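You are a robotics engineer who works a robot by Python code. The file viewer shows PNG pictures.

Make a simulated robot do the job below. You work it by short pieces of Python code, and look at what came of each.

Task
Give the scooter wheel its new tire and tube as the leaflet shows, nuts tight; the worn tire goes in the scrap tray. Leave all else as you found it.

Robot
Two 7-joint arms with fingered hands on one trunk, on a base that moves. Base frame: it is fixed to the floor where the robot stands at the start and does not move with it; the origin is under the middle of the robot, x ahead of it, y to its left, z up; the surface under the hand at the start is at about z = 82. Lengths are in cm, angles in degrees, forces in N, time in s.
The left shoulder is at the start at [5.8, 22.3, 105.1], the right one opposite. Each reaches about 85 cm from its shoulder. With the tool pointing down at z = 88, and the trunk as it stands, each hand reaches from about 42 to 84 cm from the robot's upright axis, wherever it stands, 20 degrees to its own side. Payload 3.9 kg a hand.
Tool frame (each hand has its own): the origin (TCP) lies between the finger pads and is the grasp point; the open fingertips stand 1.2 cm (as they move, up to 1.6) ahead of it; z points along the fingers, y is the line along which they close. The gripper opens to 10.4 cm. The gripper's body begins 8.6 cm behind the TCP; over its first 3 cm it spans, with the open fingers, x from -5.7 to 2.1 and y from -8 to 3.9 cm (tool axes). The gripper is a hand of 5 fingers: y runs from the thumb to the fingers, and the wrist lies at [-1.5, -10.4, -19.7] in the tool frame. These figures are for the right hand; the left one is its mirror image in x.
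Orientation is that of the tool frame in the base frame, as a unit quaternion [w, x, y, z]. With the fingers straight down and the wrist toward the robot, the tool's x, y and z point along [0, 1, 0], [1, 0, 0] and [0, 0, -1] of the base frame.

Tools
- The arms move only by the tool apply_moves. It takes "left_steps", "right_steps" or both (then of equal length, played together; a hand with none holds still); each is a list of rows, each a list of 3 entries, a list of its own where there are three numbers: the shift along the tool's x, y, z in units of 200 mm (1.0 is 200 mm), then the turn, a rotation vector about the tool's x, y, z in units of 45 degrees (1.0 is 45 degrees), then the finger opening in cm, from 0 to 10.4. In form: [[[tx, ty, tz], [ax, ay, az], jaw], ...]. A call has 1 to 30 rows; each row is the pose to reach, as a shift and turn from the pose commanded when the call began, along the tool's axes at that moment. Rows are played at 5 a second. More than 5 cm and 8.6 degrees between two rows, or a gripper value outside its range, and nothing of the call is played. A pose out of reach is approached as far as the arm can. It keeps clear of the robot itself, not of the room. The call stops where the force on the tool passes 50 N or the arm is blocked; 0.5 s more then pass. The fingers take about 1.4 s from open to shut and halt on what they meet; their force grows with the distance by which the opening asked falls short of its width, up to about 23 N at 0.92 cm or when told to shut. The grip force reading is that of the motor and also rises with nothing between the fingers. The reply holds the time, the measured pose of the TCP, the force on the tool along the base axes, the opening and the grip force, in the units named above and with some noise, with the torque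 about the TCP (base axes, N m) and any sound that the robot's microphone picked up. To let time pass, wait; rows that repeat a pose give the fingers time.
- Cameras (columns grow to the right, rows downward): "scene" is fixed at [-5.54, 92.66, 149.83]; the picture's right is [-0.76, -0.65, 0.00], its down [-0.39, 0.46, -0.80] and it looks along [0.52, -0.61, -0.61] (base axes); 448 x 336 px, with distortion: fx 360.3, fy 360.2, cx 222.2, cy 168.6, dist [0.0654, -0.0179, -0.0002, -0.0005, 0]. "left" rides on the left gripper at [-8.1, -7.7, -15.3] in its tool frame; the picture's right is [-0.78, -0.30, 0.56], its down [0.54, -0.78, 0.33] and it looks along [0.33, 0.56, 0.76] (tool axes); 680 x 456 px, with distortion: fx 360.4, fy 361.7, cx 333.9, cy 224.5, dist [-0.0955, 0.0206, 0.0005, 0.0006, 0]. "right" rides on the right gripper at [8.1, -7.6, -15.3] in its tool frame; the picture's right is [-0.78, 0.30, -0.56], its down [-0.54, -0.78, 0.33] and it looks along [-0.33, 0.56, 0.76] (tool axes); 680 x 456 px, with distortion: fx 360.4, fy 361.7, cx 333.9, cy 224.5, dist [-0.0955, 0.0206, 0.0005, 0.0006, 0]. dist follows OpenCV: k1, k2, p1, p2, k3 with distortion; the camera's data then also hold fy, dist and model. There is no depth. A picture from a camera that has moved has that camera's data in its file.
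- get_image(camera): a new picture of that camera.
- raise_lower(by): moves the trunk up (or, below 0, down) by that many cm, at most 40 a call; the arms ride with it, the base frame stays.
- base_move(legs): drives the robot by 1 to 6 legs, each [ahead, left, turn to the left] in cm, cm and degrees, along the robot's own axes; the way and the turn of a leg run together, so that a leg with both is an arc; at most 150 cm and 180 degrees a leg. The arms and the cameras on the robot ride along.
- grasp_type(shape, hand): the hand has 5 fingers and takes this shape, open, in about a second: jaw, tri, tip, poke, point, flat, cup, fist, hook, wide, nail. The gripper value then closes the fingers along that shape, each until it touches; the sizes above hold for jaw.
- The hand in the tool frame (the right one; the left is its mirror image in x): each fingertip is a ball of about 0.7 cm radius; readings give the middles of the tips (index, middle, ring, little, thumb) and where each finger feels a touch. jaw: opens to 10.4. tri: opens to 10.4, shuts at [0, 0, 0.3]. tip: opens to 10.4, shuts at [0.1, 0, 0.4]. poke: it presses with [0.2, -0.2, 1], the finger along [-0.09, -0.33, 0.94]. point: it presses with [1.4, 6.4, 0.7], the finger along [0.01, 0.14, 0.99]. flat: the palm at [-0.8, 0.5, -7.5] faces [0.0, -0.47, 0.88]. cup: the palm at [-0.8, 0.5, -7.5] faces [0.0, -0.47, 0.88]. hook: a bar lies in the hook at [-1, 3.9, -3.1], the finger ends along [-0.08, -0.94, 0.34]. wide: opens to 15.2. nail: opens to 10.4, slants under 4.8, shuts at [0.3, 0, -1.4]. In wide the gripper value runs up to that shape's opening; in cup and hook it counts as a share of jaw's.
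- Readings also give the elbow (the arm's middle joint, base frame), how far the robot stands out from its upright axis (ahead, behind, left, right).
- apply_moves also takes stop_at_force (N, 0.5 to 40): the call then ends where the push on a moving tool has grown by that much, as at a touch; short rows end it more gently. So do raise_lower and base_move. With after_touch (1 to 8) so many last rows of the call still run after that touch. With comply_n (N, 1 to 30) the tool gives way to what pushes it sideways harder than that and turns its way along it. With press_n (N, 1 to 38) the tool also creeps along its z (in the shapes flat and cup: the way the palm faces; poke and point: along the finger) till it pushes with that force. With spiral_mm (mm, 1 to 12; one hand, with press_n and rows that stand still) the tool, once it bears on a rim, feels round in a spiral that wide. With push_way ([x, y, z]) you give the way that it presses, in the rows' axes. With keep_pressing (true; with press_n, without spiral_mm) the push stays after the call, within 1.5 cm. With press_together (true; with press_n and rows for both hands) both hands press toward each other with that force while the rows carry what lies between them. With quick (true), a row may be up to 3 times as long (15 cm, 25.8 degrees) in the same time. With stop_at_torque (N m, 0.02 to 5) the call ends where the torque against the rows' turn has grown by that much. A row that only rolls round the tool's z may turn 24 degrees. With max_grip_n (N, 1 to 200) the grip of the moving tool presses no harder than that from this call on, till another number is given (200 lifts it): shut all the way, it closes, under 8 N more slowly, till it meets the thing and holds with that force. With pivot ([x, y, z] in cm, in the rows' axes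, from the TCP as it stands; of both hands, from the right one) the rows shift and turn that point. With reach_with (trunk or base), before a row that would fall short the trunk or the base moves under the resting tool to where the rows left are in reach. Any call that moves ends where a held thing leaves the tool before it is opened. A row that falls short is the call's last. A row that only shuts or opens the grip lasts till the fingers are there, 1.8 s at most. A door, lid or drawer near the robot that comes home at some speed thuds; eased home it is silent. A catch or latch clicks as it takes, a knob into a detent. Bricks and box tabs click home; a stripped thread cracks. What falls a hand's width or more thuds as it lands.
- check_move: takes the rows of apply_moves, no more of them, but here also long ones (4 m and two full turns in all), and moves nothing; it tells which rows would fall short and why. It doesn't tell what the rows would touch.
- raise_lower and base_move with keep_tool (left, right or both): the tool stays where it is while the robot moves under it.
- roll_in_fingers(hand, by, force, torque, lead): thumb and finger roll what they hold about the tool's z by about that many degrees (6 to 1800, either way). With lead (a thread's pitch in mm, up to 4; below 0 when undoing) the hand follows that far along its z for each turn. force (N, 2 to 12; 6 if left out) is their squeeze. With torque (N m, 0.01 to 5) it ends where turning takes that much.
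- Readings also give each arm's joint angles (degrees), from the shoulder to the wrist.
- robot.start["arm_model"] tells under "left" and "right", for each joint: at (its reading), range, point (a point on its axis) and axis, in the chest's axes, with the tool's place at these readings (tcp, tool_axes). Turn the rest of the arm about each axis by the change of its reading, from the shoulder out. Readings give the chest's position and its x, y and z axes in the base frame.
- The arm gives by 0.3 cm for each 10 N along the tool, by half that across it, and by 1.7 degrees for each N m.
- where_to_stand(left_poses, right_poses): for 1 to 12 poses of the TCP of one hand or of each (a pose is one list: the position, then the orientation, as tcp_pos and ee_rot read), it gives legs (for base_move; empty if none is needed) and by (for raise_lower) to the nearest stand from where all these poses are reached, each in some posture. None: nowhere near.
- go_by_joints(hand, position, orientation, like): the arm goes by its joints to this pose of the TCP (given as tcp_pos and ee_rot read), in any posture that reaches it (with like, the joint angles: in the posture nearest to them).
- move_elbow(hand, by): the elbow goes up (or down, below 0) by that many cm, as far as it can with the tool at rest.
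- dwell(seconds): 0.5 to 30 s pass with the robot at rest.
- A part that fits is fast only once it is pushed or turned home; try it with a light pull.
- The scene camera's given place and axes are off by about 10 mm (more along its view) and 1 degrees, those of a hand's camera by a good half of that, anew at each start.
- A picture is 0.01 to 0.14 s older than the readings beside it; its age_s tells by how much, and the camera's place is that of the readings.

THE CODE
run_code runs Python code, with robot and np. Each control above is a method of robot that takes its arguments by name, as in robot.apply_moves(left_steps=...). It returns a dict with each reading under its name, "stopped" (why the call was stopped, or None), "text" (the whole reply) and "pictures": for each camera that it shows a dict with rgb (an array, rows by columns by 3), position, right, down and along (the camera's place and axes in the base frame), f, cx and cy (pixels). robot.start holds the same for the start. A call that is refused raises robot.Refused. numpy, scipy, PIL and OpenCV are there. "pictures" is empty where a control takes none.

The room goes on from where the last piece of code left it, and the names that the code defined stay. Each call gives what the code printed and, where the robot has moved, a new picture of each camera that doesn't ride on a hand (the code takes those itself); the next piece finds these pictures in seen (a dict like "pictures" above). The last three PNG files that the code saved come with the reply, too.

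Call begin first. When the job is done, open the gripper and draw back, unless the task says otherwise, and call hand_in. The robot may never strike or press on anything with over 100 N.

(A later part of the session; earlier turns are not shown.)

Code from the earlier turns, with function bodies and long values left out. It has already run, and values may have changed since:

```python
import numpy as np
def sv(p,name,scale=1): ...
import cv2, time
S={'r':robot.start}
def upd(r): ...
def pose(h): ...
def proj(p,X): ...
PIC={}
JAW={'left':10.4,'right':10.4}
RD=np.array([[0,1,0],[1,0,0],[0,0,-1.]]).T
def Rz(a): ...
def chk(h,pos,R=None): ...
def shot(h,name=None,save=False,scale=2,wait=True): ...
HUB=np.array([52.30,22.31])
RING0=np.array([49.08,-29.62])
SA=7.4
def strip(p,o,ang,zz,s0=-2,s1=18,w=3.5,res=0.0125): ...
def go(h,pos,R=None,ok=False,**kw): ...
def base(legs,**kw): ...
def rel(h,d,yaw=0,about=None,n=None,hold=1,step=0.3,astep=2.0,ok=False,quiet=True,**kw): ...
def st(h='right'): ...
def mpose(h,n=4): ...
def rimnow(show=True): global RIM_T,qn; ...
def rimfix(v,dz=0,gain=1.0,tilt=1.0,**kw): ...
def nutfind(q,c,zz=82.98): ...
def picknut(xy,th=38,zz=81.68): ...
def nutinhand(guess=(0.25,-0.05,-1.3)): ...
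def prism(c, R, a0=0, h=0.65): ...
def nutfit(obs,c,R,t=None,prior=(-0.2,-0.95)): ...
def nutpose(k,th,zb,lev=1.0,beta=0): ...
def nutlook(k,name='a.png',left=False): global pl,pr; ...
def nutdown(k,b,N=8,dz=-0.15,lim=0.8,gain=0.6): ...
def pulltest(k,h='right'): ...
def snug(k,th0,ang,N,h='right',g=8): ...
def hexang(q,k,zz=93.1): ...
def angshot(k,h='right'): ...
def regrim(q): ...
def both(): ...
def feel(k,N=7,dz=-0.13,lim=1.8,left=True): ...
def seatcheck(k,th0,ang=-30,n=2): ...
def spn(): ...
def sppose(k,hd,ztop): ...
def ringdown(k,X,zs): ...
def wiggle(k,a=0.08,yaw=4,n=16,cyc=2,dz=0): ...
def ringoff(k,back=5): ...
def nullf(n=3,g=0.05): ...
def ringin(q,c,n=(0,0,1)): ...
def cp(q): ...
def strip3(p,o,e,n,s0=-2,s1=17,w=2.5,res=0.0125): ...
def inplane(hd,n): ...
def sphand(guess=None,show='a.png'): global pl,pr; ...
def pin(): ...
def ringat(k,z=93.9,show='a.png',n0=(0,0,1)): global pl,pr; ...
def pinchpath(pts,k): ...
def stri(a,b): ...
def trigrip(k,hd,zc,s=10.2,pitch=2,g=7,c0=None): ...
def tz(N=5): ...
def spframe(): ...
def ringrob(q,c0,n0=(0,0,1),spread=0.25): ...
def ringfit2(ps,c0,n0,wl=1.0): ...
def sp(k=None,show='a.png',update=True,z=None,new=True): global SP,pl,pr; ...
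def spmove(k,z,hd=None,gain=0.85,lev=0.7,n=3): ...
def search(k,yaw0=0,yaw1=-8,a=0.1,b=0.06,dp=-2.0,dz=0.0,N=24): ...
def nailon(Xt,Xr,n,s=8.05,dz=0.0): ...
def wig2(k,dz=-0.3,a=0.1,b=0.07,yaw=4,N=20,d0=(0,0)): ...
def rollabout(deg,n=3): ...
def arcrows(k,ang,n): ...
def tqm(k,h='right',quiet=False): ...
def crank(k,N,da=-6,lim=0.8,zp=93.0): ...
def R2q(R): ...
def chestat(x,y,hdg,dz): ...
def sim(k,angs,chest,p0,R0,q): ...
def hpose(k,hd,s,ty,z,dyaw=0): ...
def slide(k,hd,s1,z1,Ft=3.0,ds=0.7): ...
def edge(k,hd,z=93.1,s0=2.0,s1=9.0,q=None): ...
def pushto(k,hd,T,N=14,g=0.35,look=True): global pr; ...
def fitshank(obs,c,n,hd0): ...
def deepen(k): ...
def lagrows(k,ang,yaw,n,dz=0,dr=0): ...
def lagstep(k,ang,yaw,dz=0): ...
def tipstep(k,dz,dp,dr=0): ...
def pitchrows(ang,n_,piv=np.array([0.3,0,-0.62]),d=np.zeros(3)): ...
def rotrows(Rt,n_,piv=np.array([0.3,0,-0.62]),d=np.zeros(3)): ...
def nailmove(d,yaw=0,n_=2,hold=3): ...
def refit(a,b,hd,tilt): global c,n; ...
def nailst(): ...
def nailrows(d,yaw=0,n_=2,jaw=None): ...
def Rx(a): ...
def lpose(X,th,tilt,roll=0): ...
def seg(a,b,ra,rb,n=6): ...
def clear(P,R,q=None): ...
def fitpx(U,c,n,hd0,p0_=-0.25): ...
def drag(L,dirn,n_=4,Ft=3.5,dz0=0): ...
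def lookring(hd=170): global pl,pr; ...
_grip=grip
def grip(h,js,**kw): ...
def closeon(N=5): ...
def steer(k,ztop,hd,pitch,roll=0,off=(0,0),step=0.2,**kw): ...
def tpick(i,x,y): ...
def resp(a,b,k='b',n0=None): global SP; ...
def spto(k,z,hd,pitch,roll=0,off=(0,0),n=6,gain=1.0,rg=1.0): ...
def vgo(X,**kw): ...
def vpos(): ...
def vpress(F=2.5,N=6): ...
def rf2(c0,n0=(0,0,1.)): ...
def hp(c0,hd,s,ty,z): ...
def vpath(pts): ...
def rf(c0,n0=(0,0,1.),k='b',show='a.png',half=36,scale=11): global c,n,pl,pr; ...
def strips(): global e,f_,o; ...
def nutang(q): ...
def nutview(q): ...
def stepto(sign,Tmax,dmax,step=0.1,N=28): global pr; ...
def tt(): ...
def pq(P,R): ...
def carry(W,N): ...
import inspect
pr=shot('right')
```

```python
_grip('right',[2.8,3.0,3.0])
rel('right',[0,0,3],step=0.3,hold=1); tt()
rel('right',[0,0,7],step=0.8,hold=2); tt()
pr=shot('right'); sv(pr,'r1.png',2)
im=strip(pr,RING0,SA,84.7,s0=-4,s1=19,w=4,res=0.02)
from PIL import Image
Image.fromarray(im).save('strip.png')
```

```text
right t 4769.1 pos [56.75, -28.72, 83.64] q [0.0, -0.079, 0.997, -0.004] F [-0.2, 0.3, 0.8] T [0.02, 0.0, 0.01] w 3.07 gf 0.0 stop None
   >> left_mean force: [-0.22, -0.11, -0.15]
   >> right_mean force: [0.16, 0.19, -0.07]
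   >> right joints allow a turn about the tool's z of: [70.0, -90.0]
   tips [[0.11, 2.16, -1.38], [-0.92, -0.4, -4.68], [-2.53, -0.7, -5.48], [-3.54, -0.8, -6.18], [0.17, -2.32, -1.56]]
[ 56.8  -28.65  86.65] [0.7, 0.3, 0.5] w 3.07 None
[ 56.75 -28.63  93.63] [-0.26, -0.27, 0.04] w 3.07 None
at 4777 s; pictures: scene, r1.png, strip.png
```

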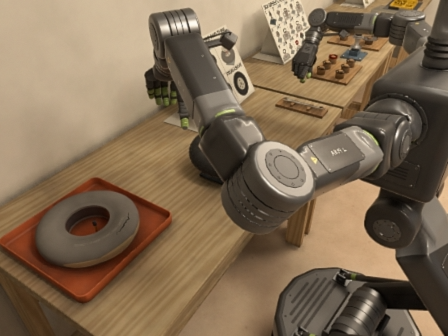

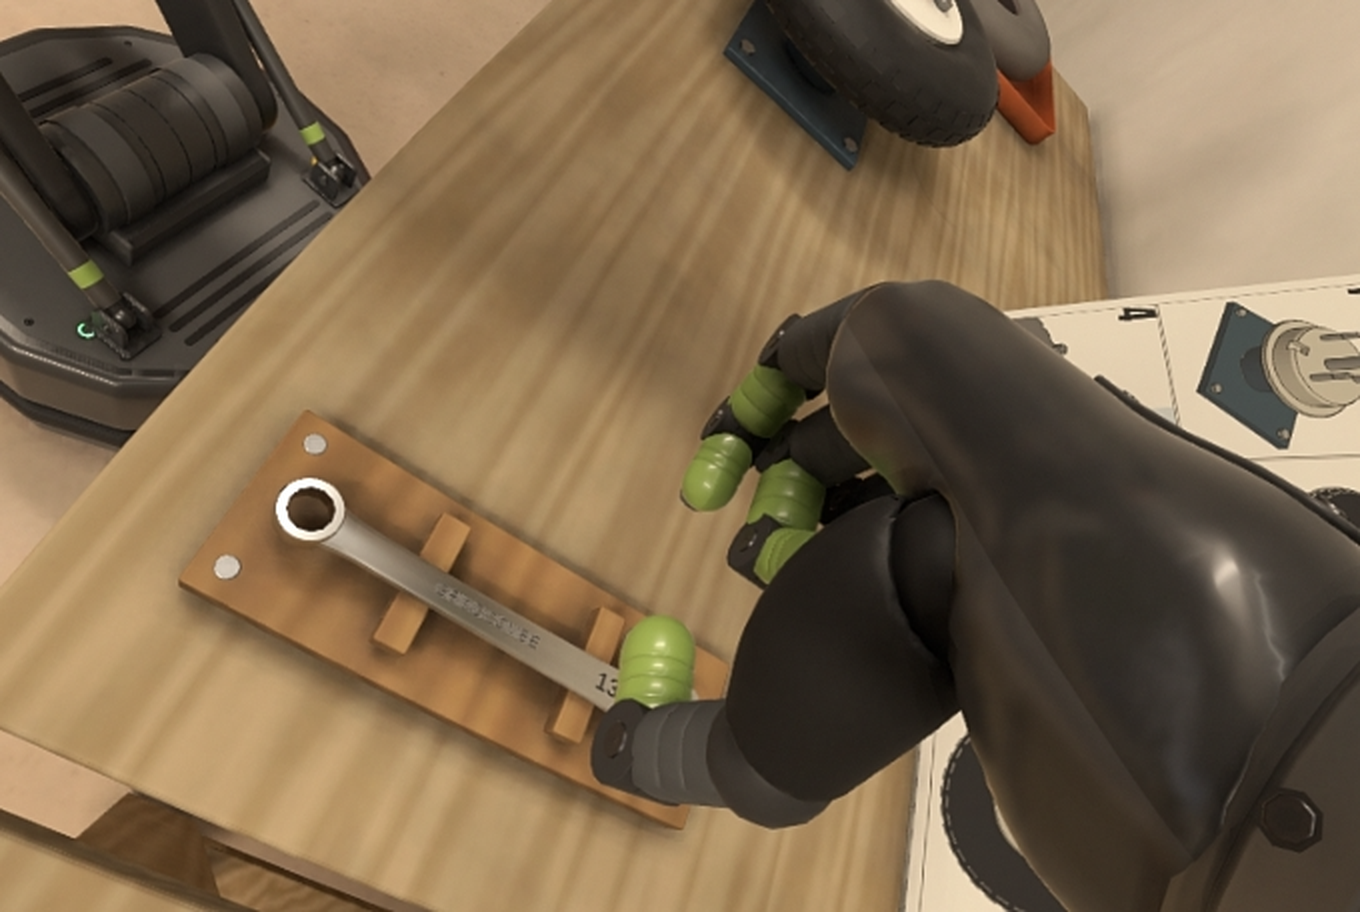

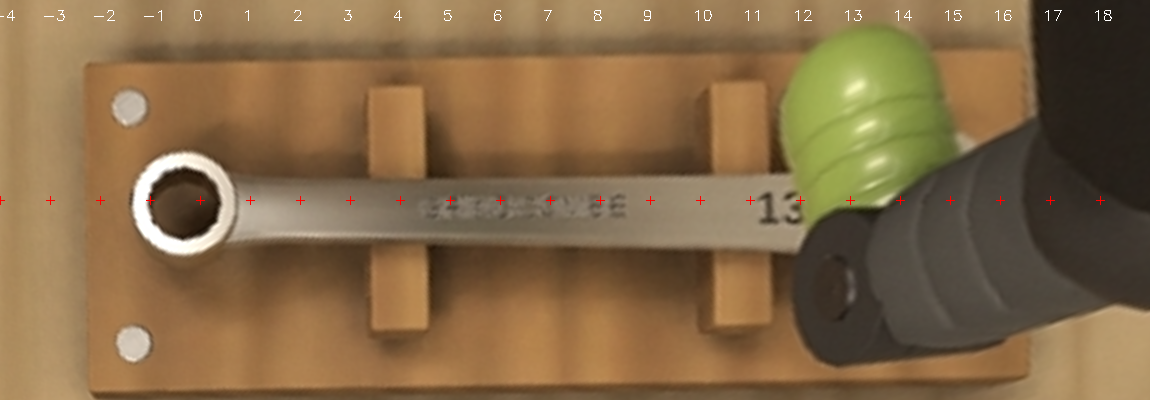

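```python
rel('right',[0,0,10],step=1.5,hold=2); tt()
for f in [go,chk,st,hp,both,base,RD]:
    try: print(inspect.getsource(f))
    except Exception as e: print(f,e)
print(pose('left'),pose('right'))
r=S['r']; print({k:v for k,v in r.items() if 'joint' in k or 'elbow' in k})
pl=shot('left'); sv(pl,'l1.png',2)
pr=shot('right'); sv(pr,'r1.png',2)
```

```text
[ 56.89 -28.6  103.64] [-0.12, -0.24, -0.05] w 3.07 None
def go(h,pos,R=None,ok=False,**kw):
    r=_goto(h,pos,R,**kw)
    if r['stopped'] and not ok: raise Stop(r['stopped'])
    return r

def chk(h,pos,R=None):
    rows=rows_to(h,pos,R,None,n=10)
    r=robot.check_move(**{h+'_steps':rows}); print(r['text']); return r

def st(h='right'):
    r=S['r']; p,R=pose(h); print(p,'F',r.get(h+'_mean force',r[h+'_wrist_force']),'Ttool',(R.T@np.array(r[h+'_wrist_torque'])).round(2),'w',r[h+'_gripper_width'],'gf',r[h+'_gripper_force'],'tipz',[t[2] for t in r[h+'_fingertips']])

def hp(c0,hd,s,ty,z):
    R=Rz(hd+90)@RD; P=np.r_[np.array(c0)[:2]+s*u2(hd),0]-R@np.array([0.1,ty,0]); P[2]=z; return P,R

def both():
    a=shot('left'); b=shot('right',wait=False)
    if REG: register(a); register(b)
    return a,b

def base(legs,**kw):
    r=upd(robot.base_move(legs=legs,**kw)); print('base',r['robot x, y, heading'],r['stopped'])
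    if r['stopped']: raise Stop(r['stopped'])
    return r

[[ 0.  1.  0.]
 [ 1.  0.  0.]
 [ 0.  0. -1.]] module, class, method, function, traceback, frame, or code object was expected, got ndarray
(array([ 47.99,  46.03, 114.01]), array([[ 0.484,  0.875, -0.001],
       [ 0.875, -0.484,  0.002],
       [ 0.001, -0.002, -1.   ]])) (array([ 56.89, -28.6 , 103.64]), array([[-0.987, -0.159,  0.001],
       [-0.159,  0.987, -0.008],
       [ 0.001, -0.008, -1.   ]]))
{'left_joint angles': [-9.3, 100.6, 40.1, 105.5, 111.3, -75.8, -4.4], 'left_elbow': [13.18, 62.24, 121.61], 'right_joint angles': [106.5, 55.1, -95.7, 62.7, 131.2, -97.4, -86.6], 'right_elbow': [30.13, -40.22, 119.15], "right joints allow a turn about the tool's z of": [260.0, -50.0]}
at 4785 s; pictures: scene, l1.png, r1.png
```

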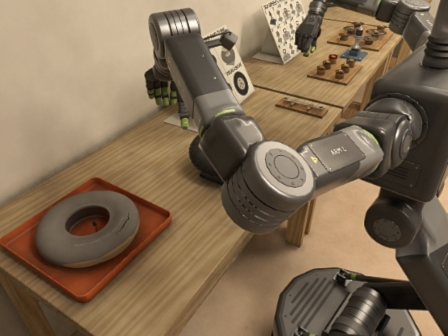

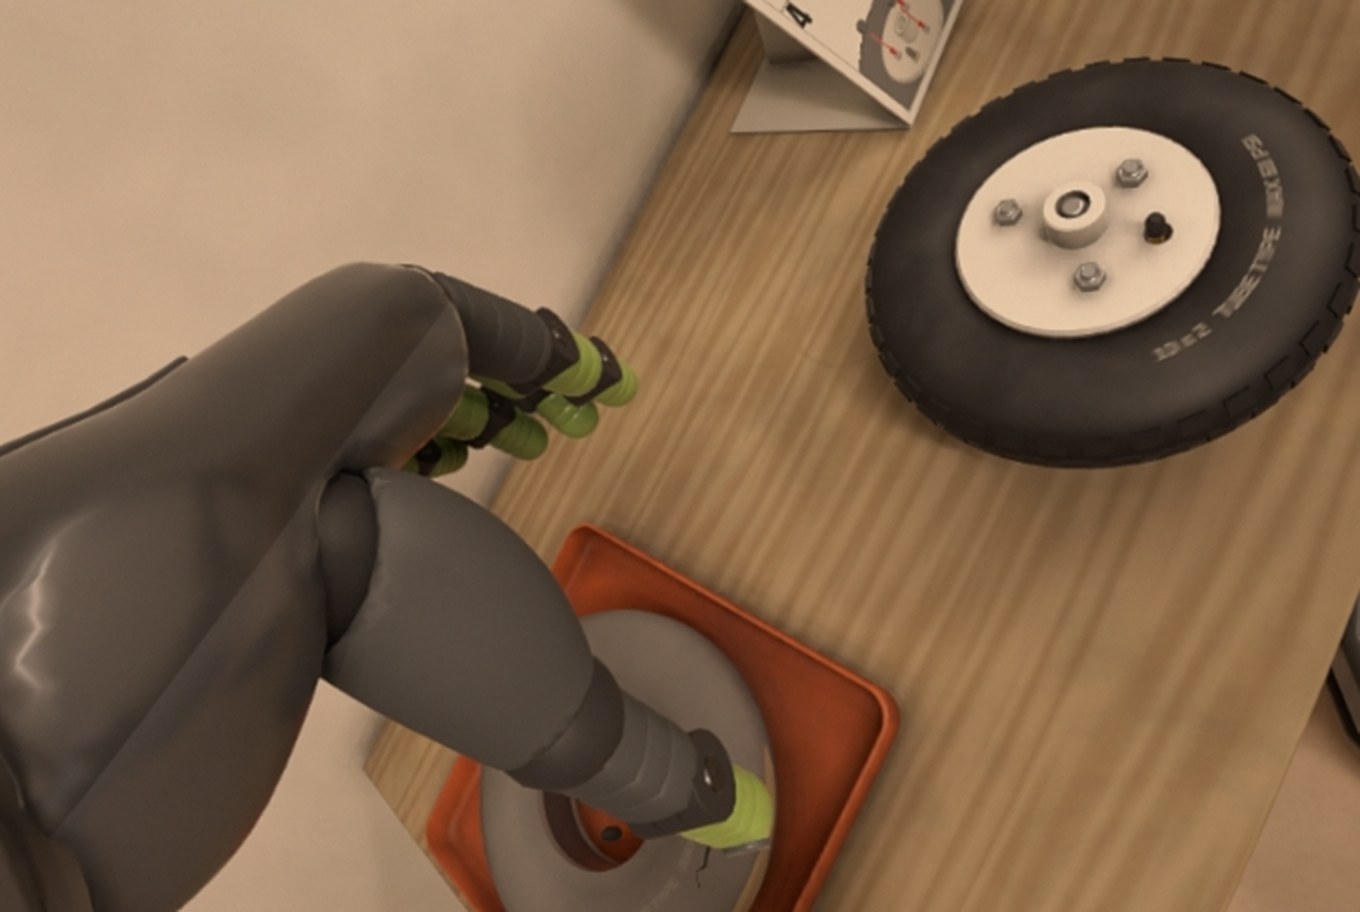

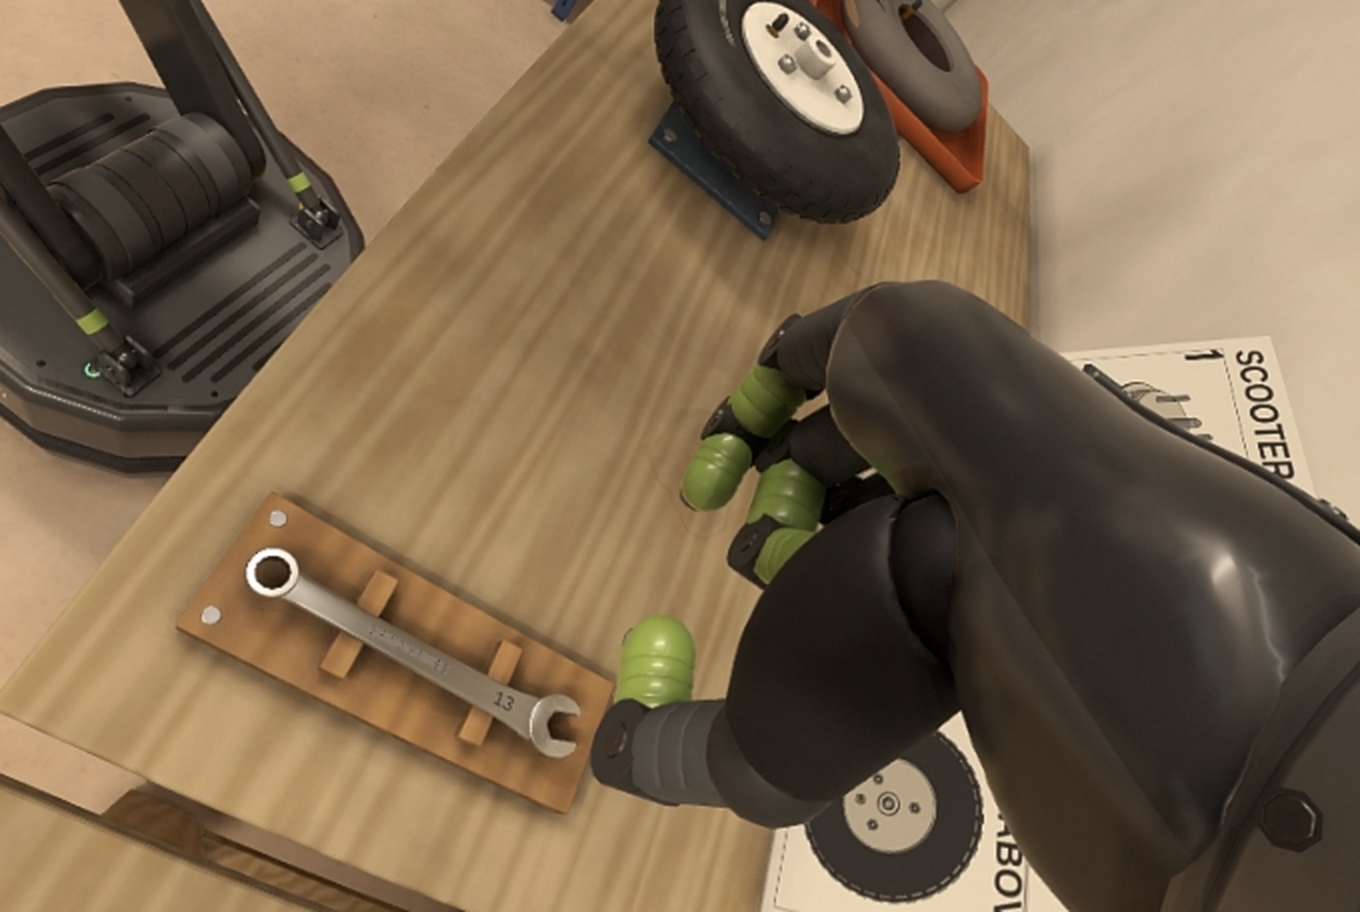

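```python
print(list(PIC.keys())[:60])
chk('right',[48,-24,110],Rz(45)@RD)
sv(robot.start['pictures']['scene'],'s0.png',3)
print(robot.start['pictures'].keys())
```

```text
['L0', 'R0', 'S0', 'R1', 'R2', 'R3', 'tmp', 'tri', 'nail', 'tip', 'jaw', 'g0', 'g1', 'g2', 'pa', 'pb', 'a', 'pl', 'pr', 's1', 's2', 'b', 'rim0']
every row is in reach
right fingertips at the last pose, as now bent (base frame): [[49.2, -22.4, 111.4], [48.2, -25.0, 114.7], [49.1, -26.4, 115.5], [49.8, -27.2, 116.2], [46.1, -25.6, 111.5]]
dict_keys(['scene', 'right', 'left'])
at 4788 s; pictures: scene, s0.png
```

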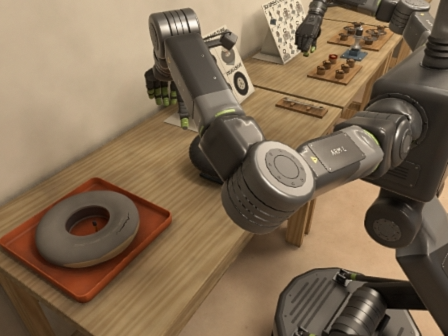

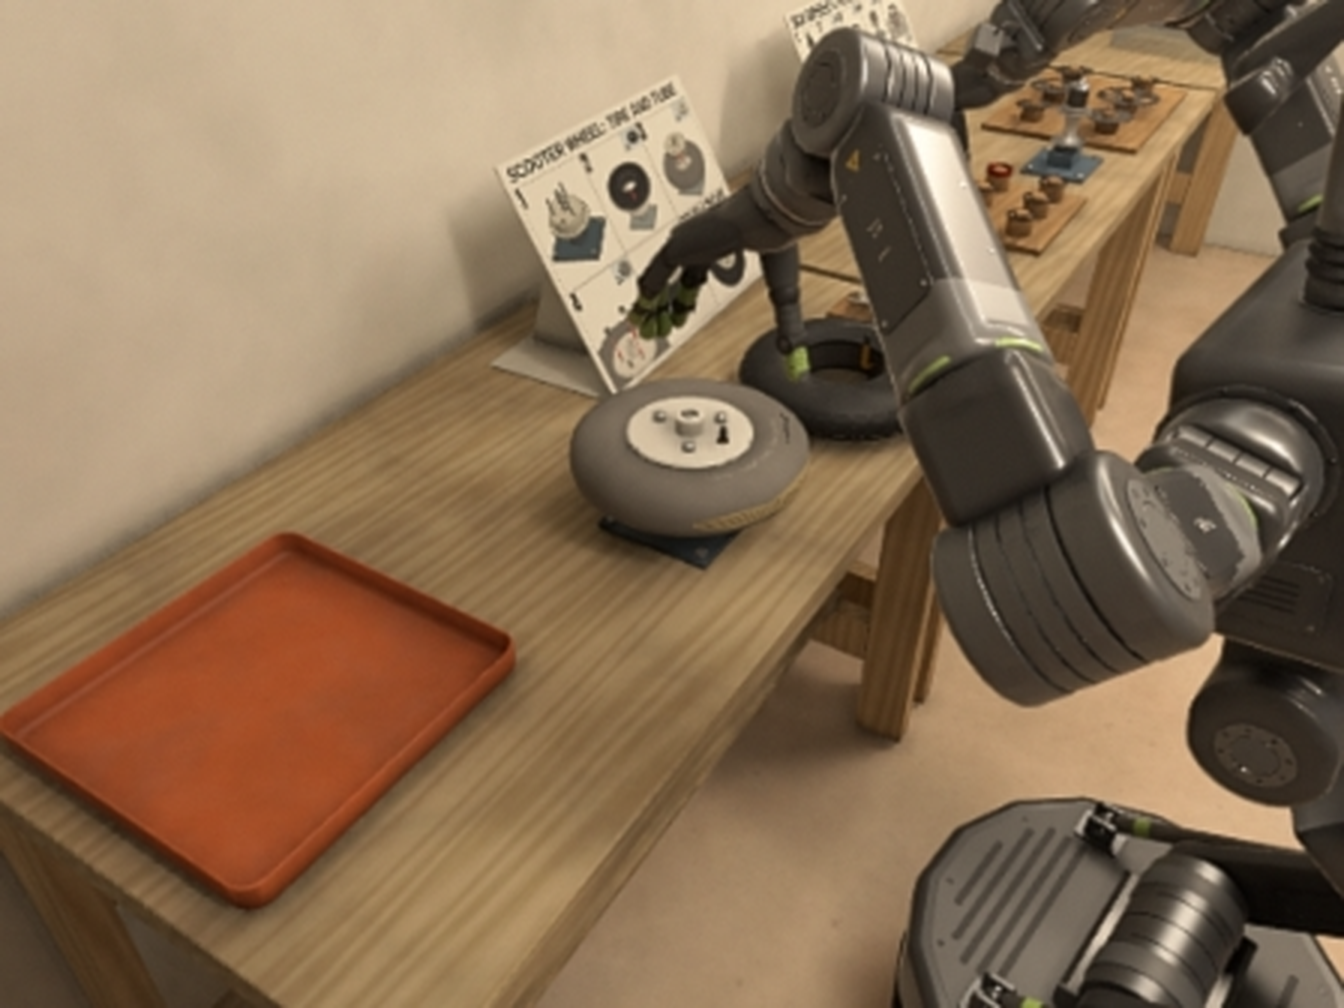

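```python
go('right',[48,-24,110],Rz(45)@RD,hold=2)
r=upd(robot.grasp_type(shape='jaw',hand='right')); JAW['right']=10.4
print(r['stopped'],r['right_gripper_width'],r['left_gripper_width'])
pr=shot('right'); sv(pr,'r1.png',2)
sv(PIC['R1'],'R1.png',2); sv(PIC['R2'],'R2.png',2)
```

```text
right t 4792.5 pos [47.73, -24.02, 110.03] q [-0.001, 0.381, 0.925, -0.001] F [1.0, 0.8, -0.3] T [0.0, 0.0, -0.01] w 3.07 gf 0.0 stop None
   >> left_mean force: [-0.23, 0.11, 0.02]
   >> right_mean force: [-0.18, 0.05, -0.1]
   >> right joints allow a turn about the tool's z of: [180.0, -150.0]
None 9.39 9.65
at 4795 s; pictures: scene, r1.png, R1.png, R2.png
```

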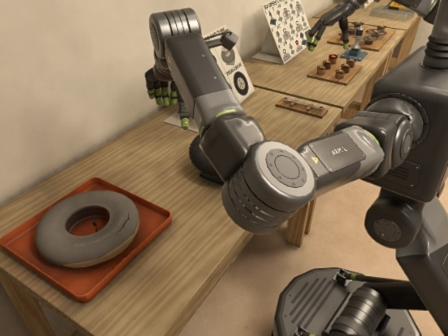

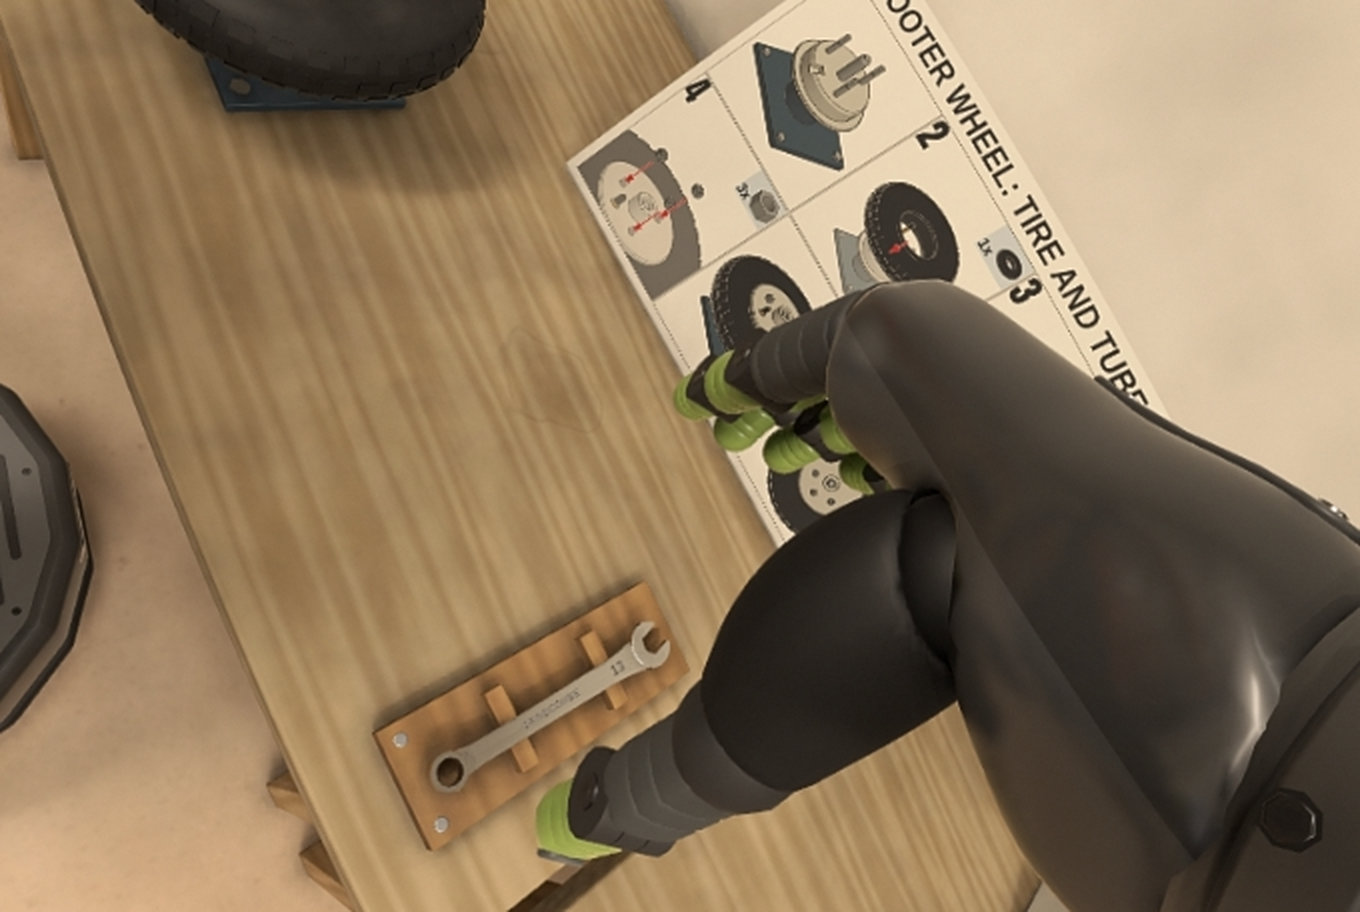

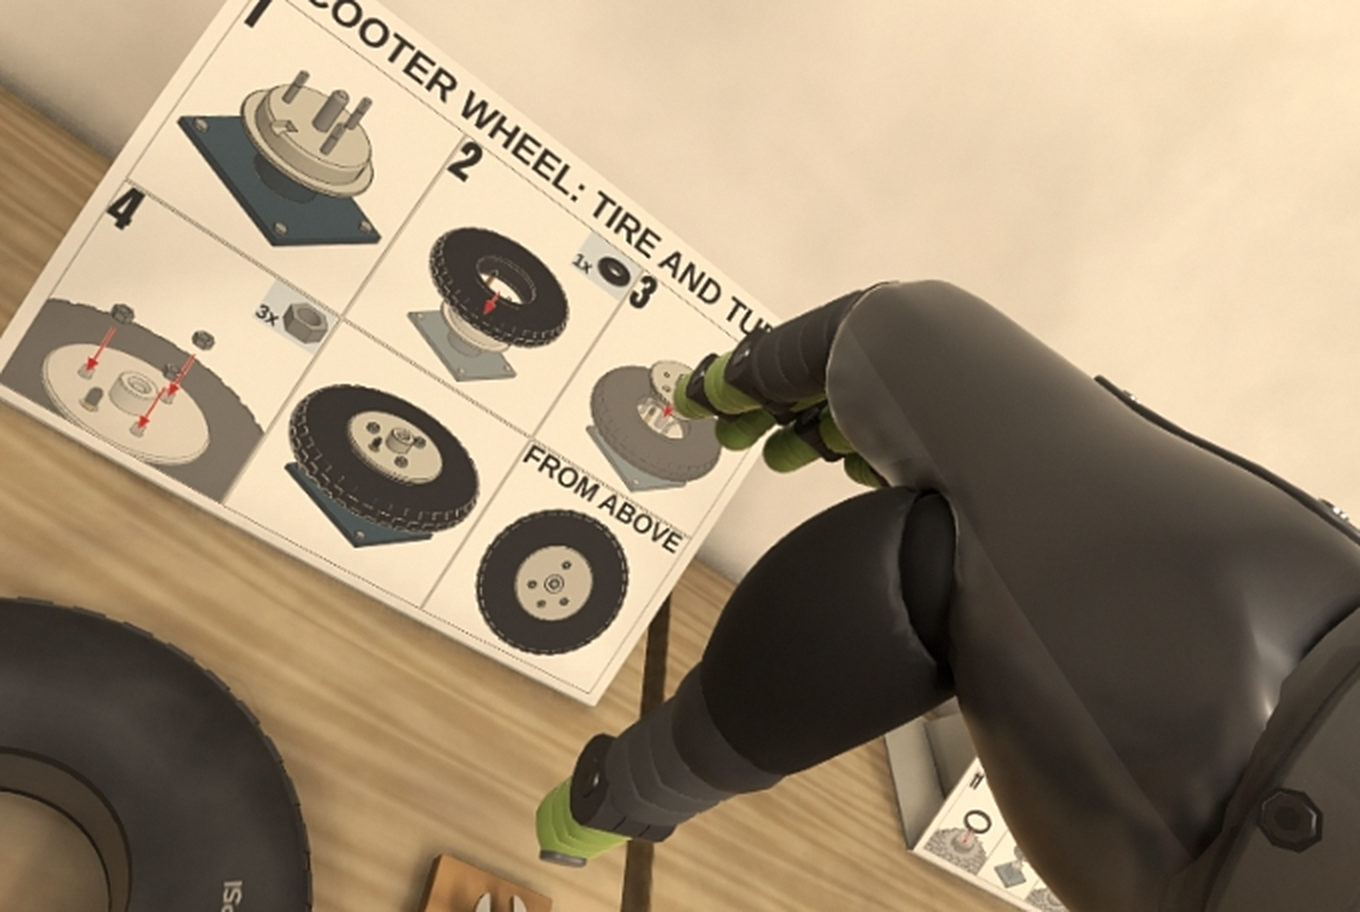

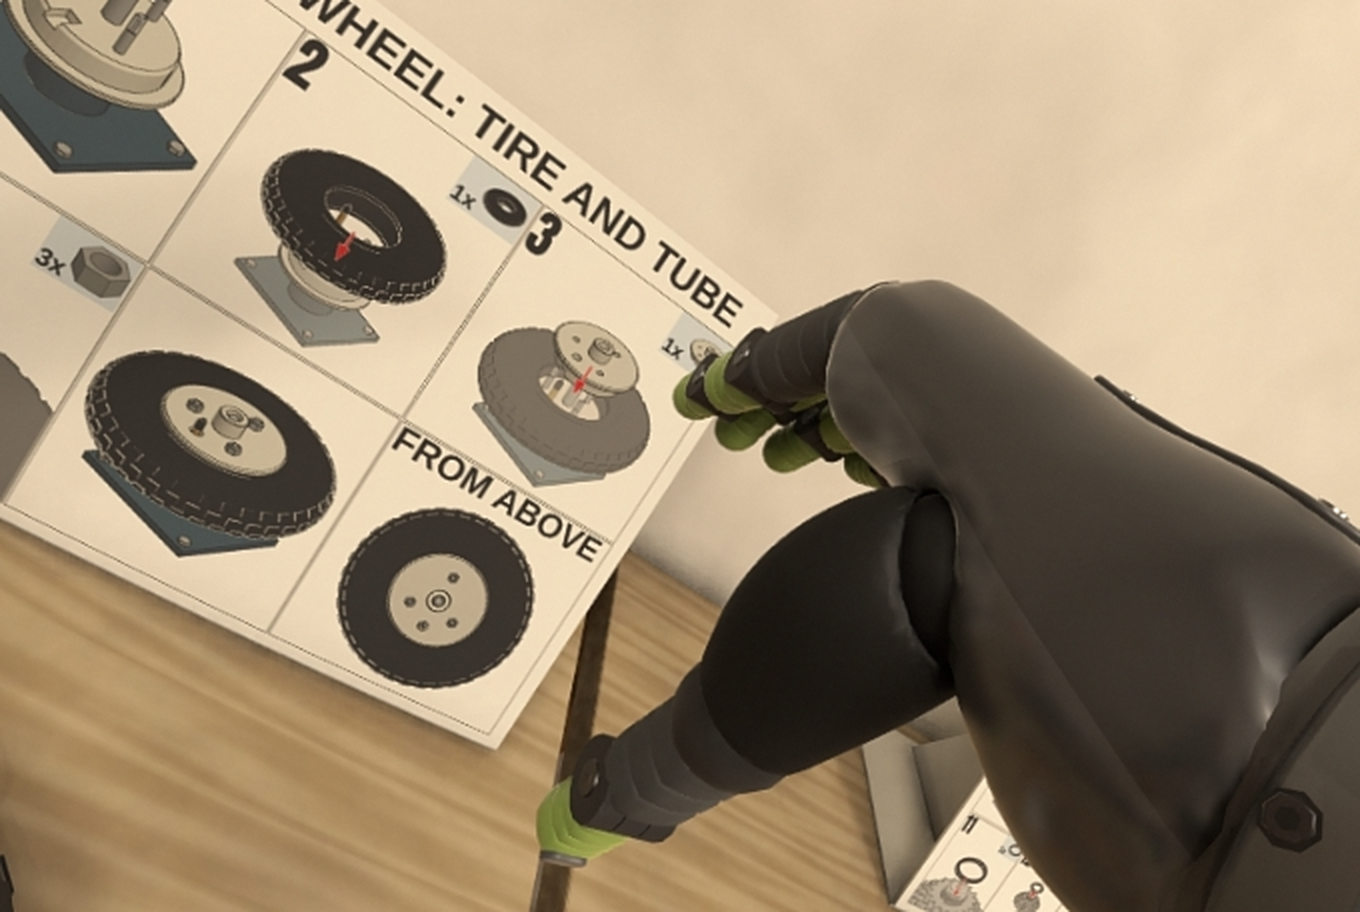

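```python
base([[-7.5,-7.5,0]])
r=upd(robot.dwell(seconds=3)); print(r['left_touch'] if 'left_touch' in r else None, r.get('right_touch'), pose('left')[0], pose('right')[0])
pl=shot('left'); sv(pl,'l1.png',2)
pr=shot('right',wait=False); sv(pr,'r1.png',2)
U=proj(pl,np.array([[HUB[0],HUB[1],94.3]]))[0]; print(U)
x,y=int(U[0]),int(U[1]); c=pl['rgb'][max(0,y-80):y+80,max(0,x-100):x+100]
Image.fromarray(cv2.resize(c,None,fx=6,fy=6,interpolation=cv2.INTER_CUBIC)).save('hub.png')
```

```text
base [-0.02, 0.17, -0.2] None
None None [ 40.32  38.52 113.93] [ 40.28 -31.58 110.03]
[436.482 141.442]
at 4805 s; pictures: scene, l1.png, r1.png, hub.png
```

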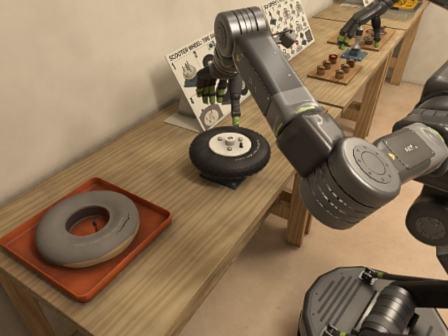

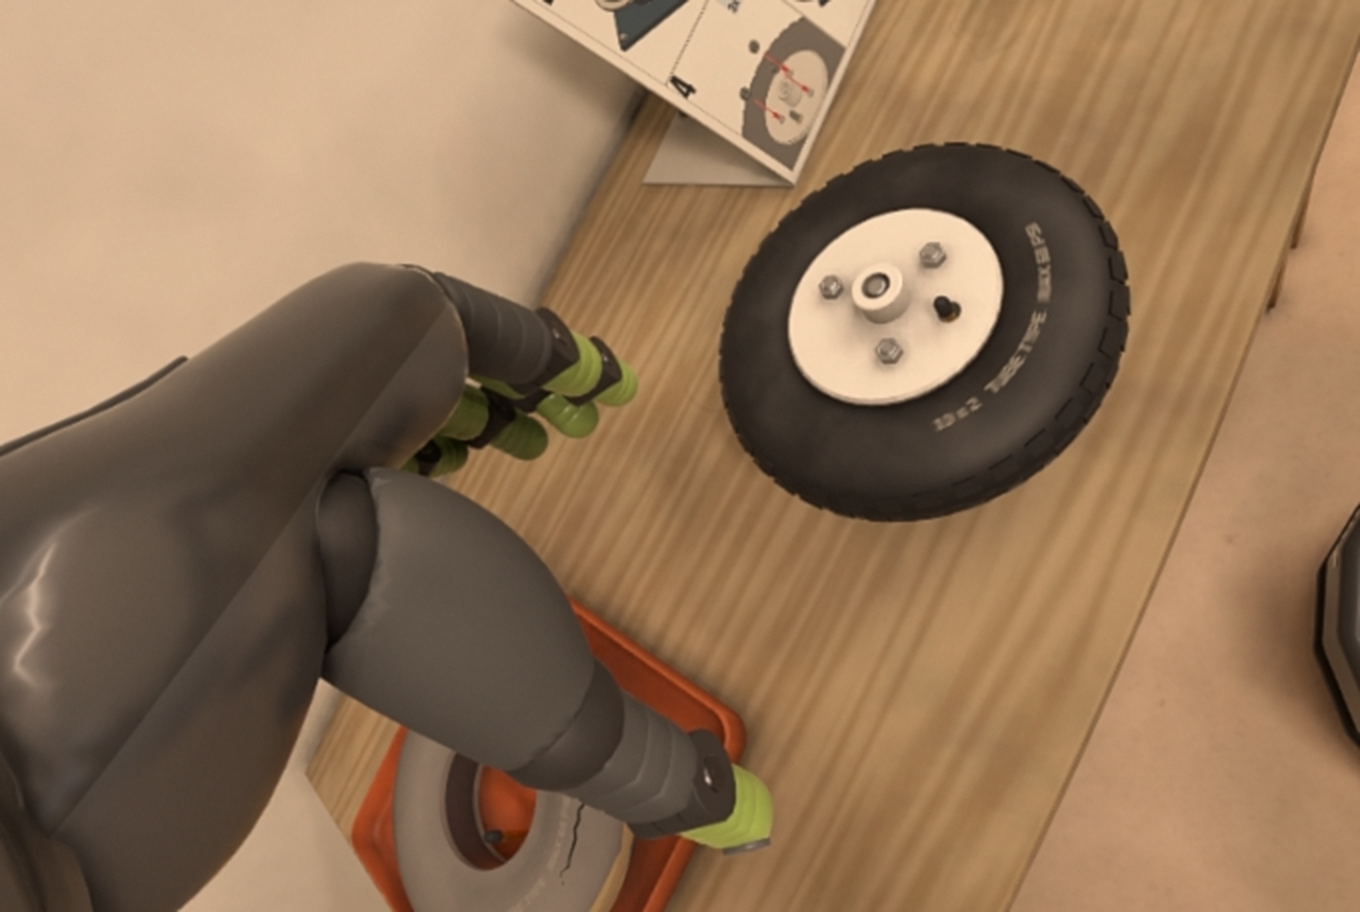

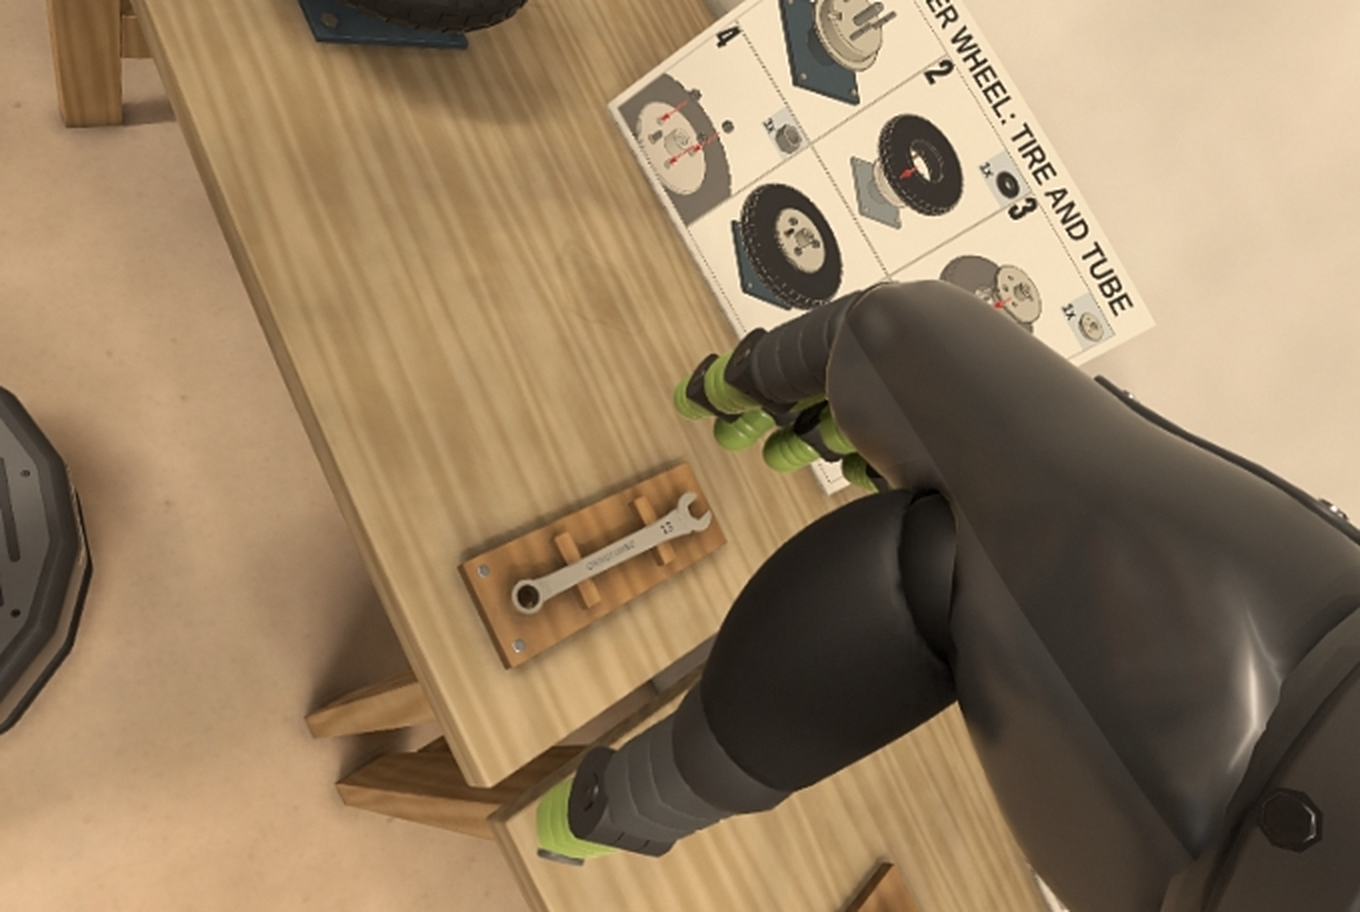

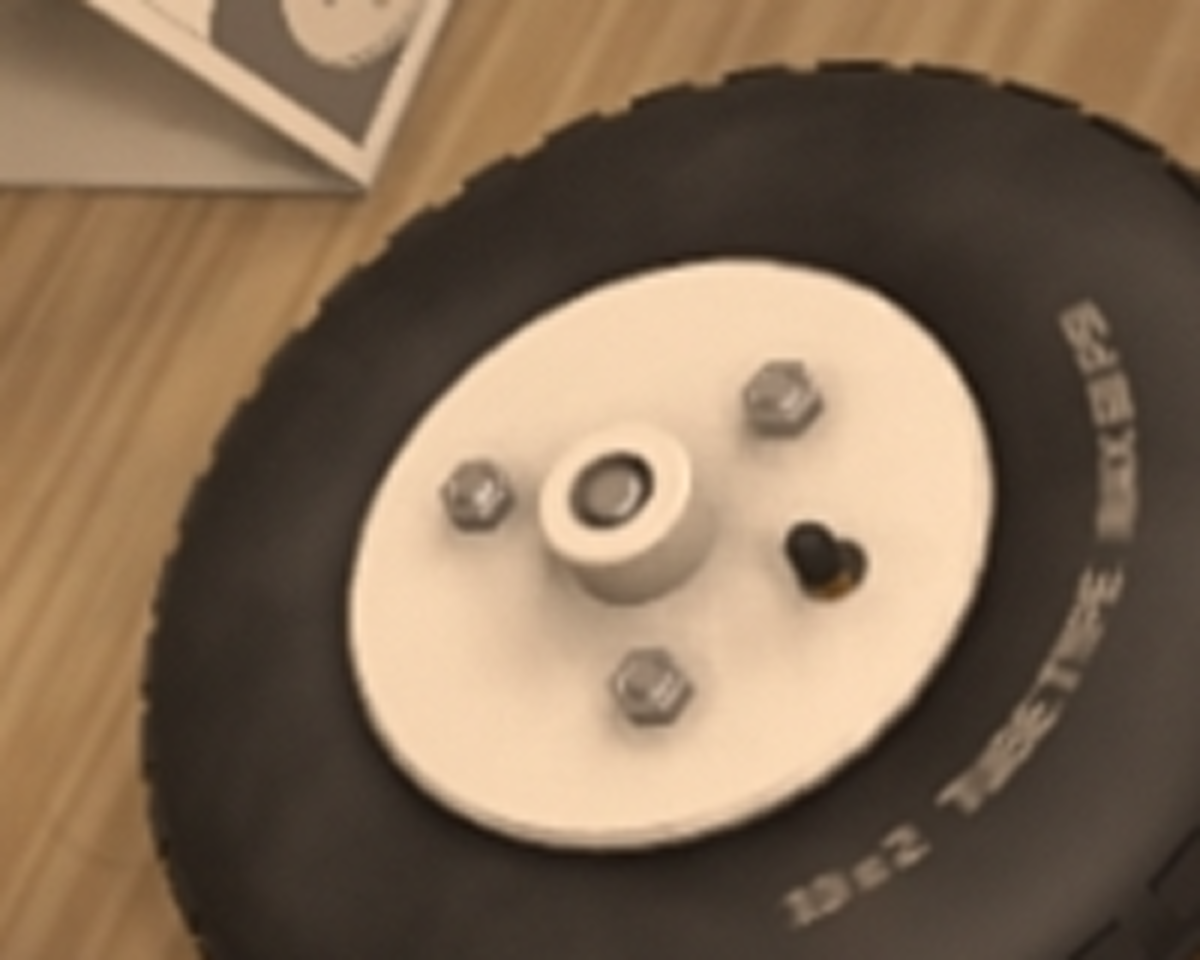

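Request:
hand_in()

```text
Handed in.
```

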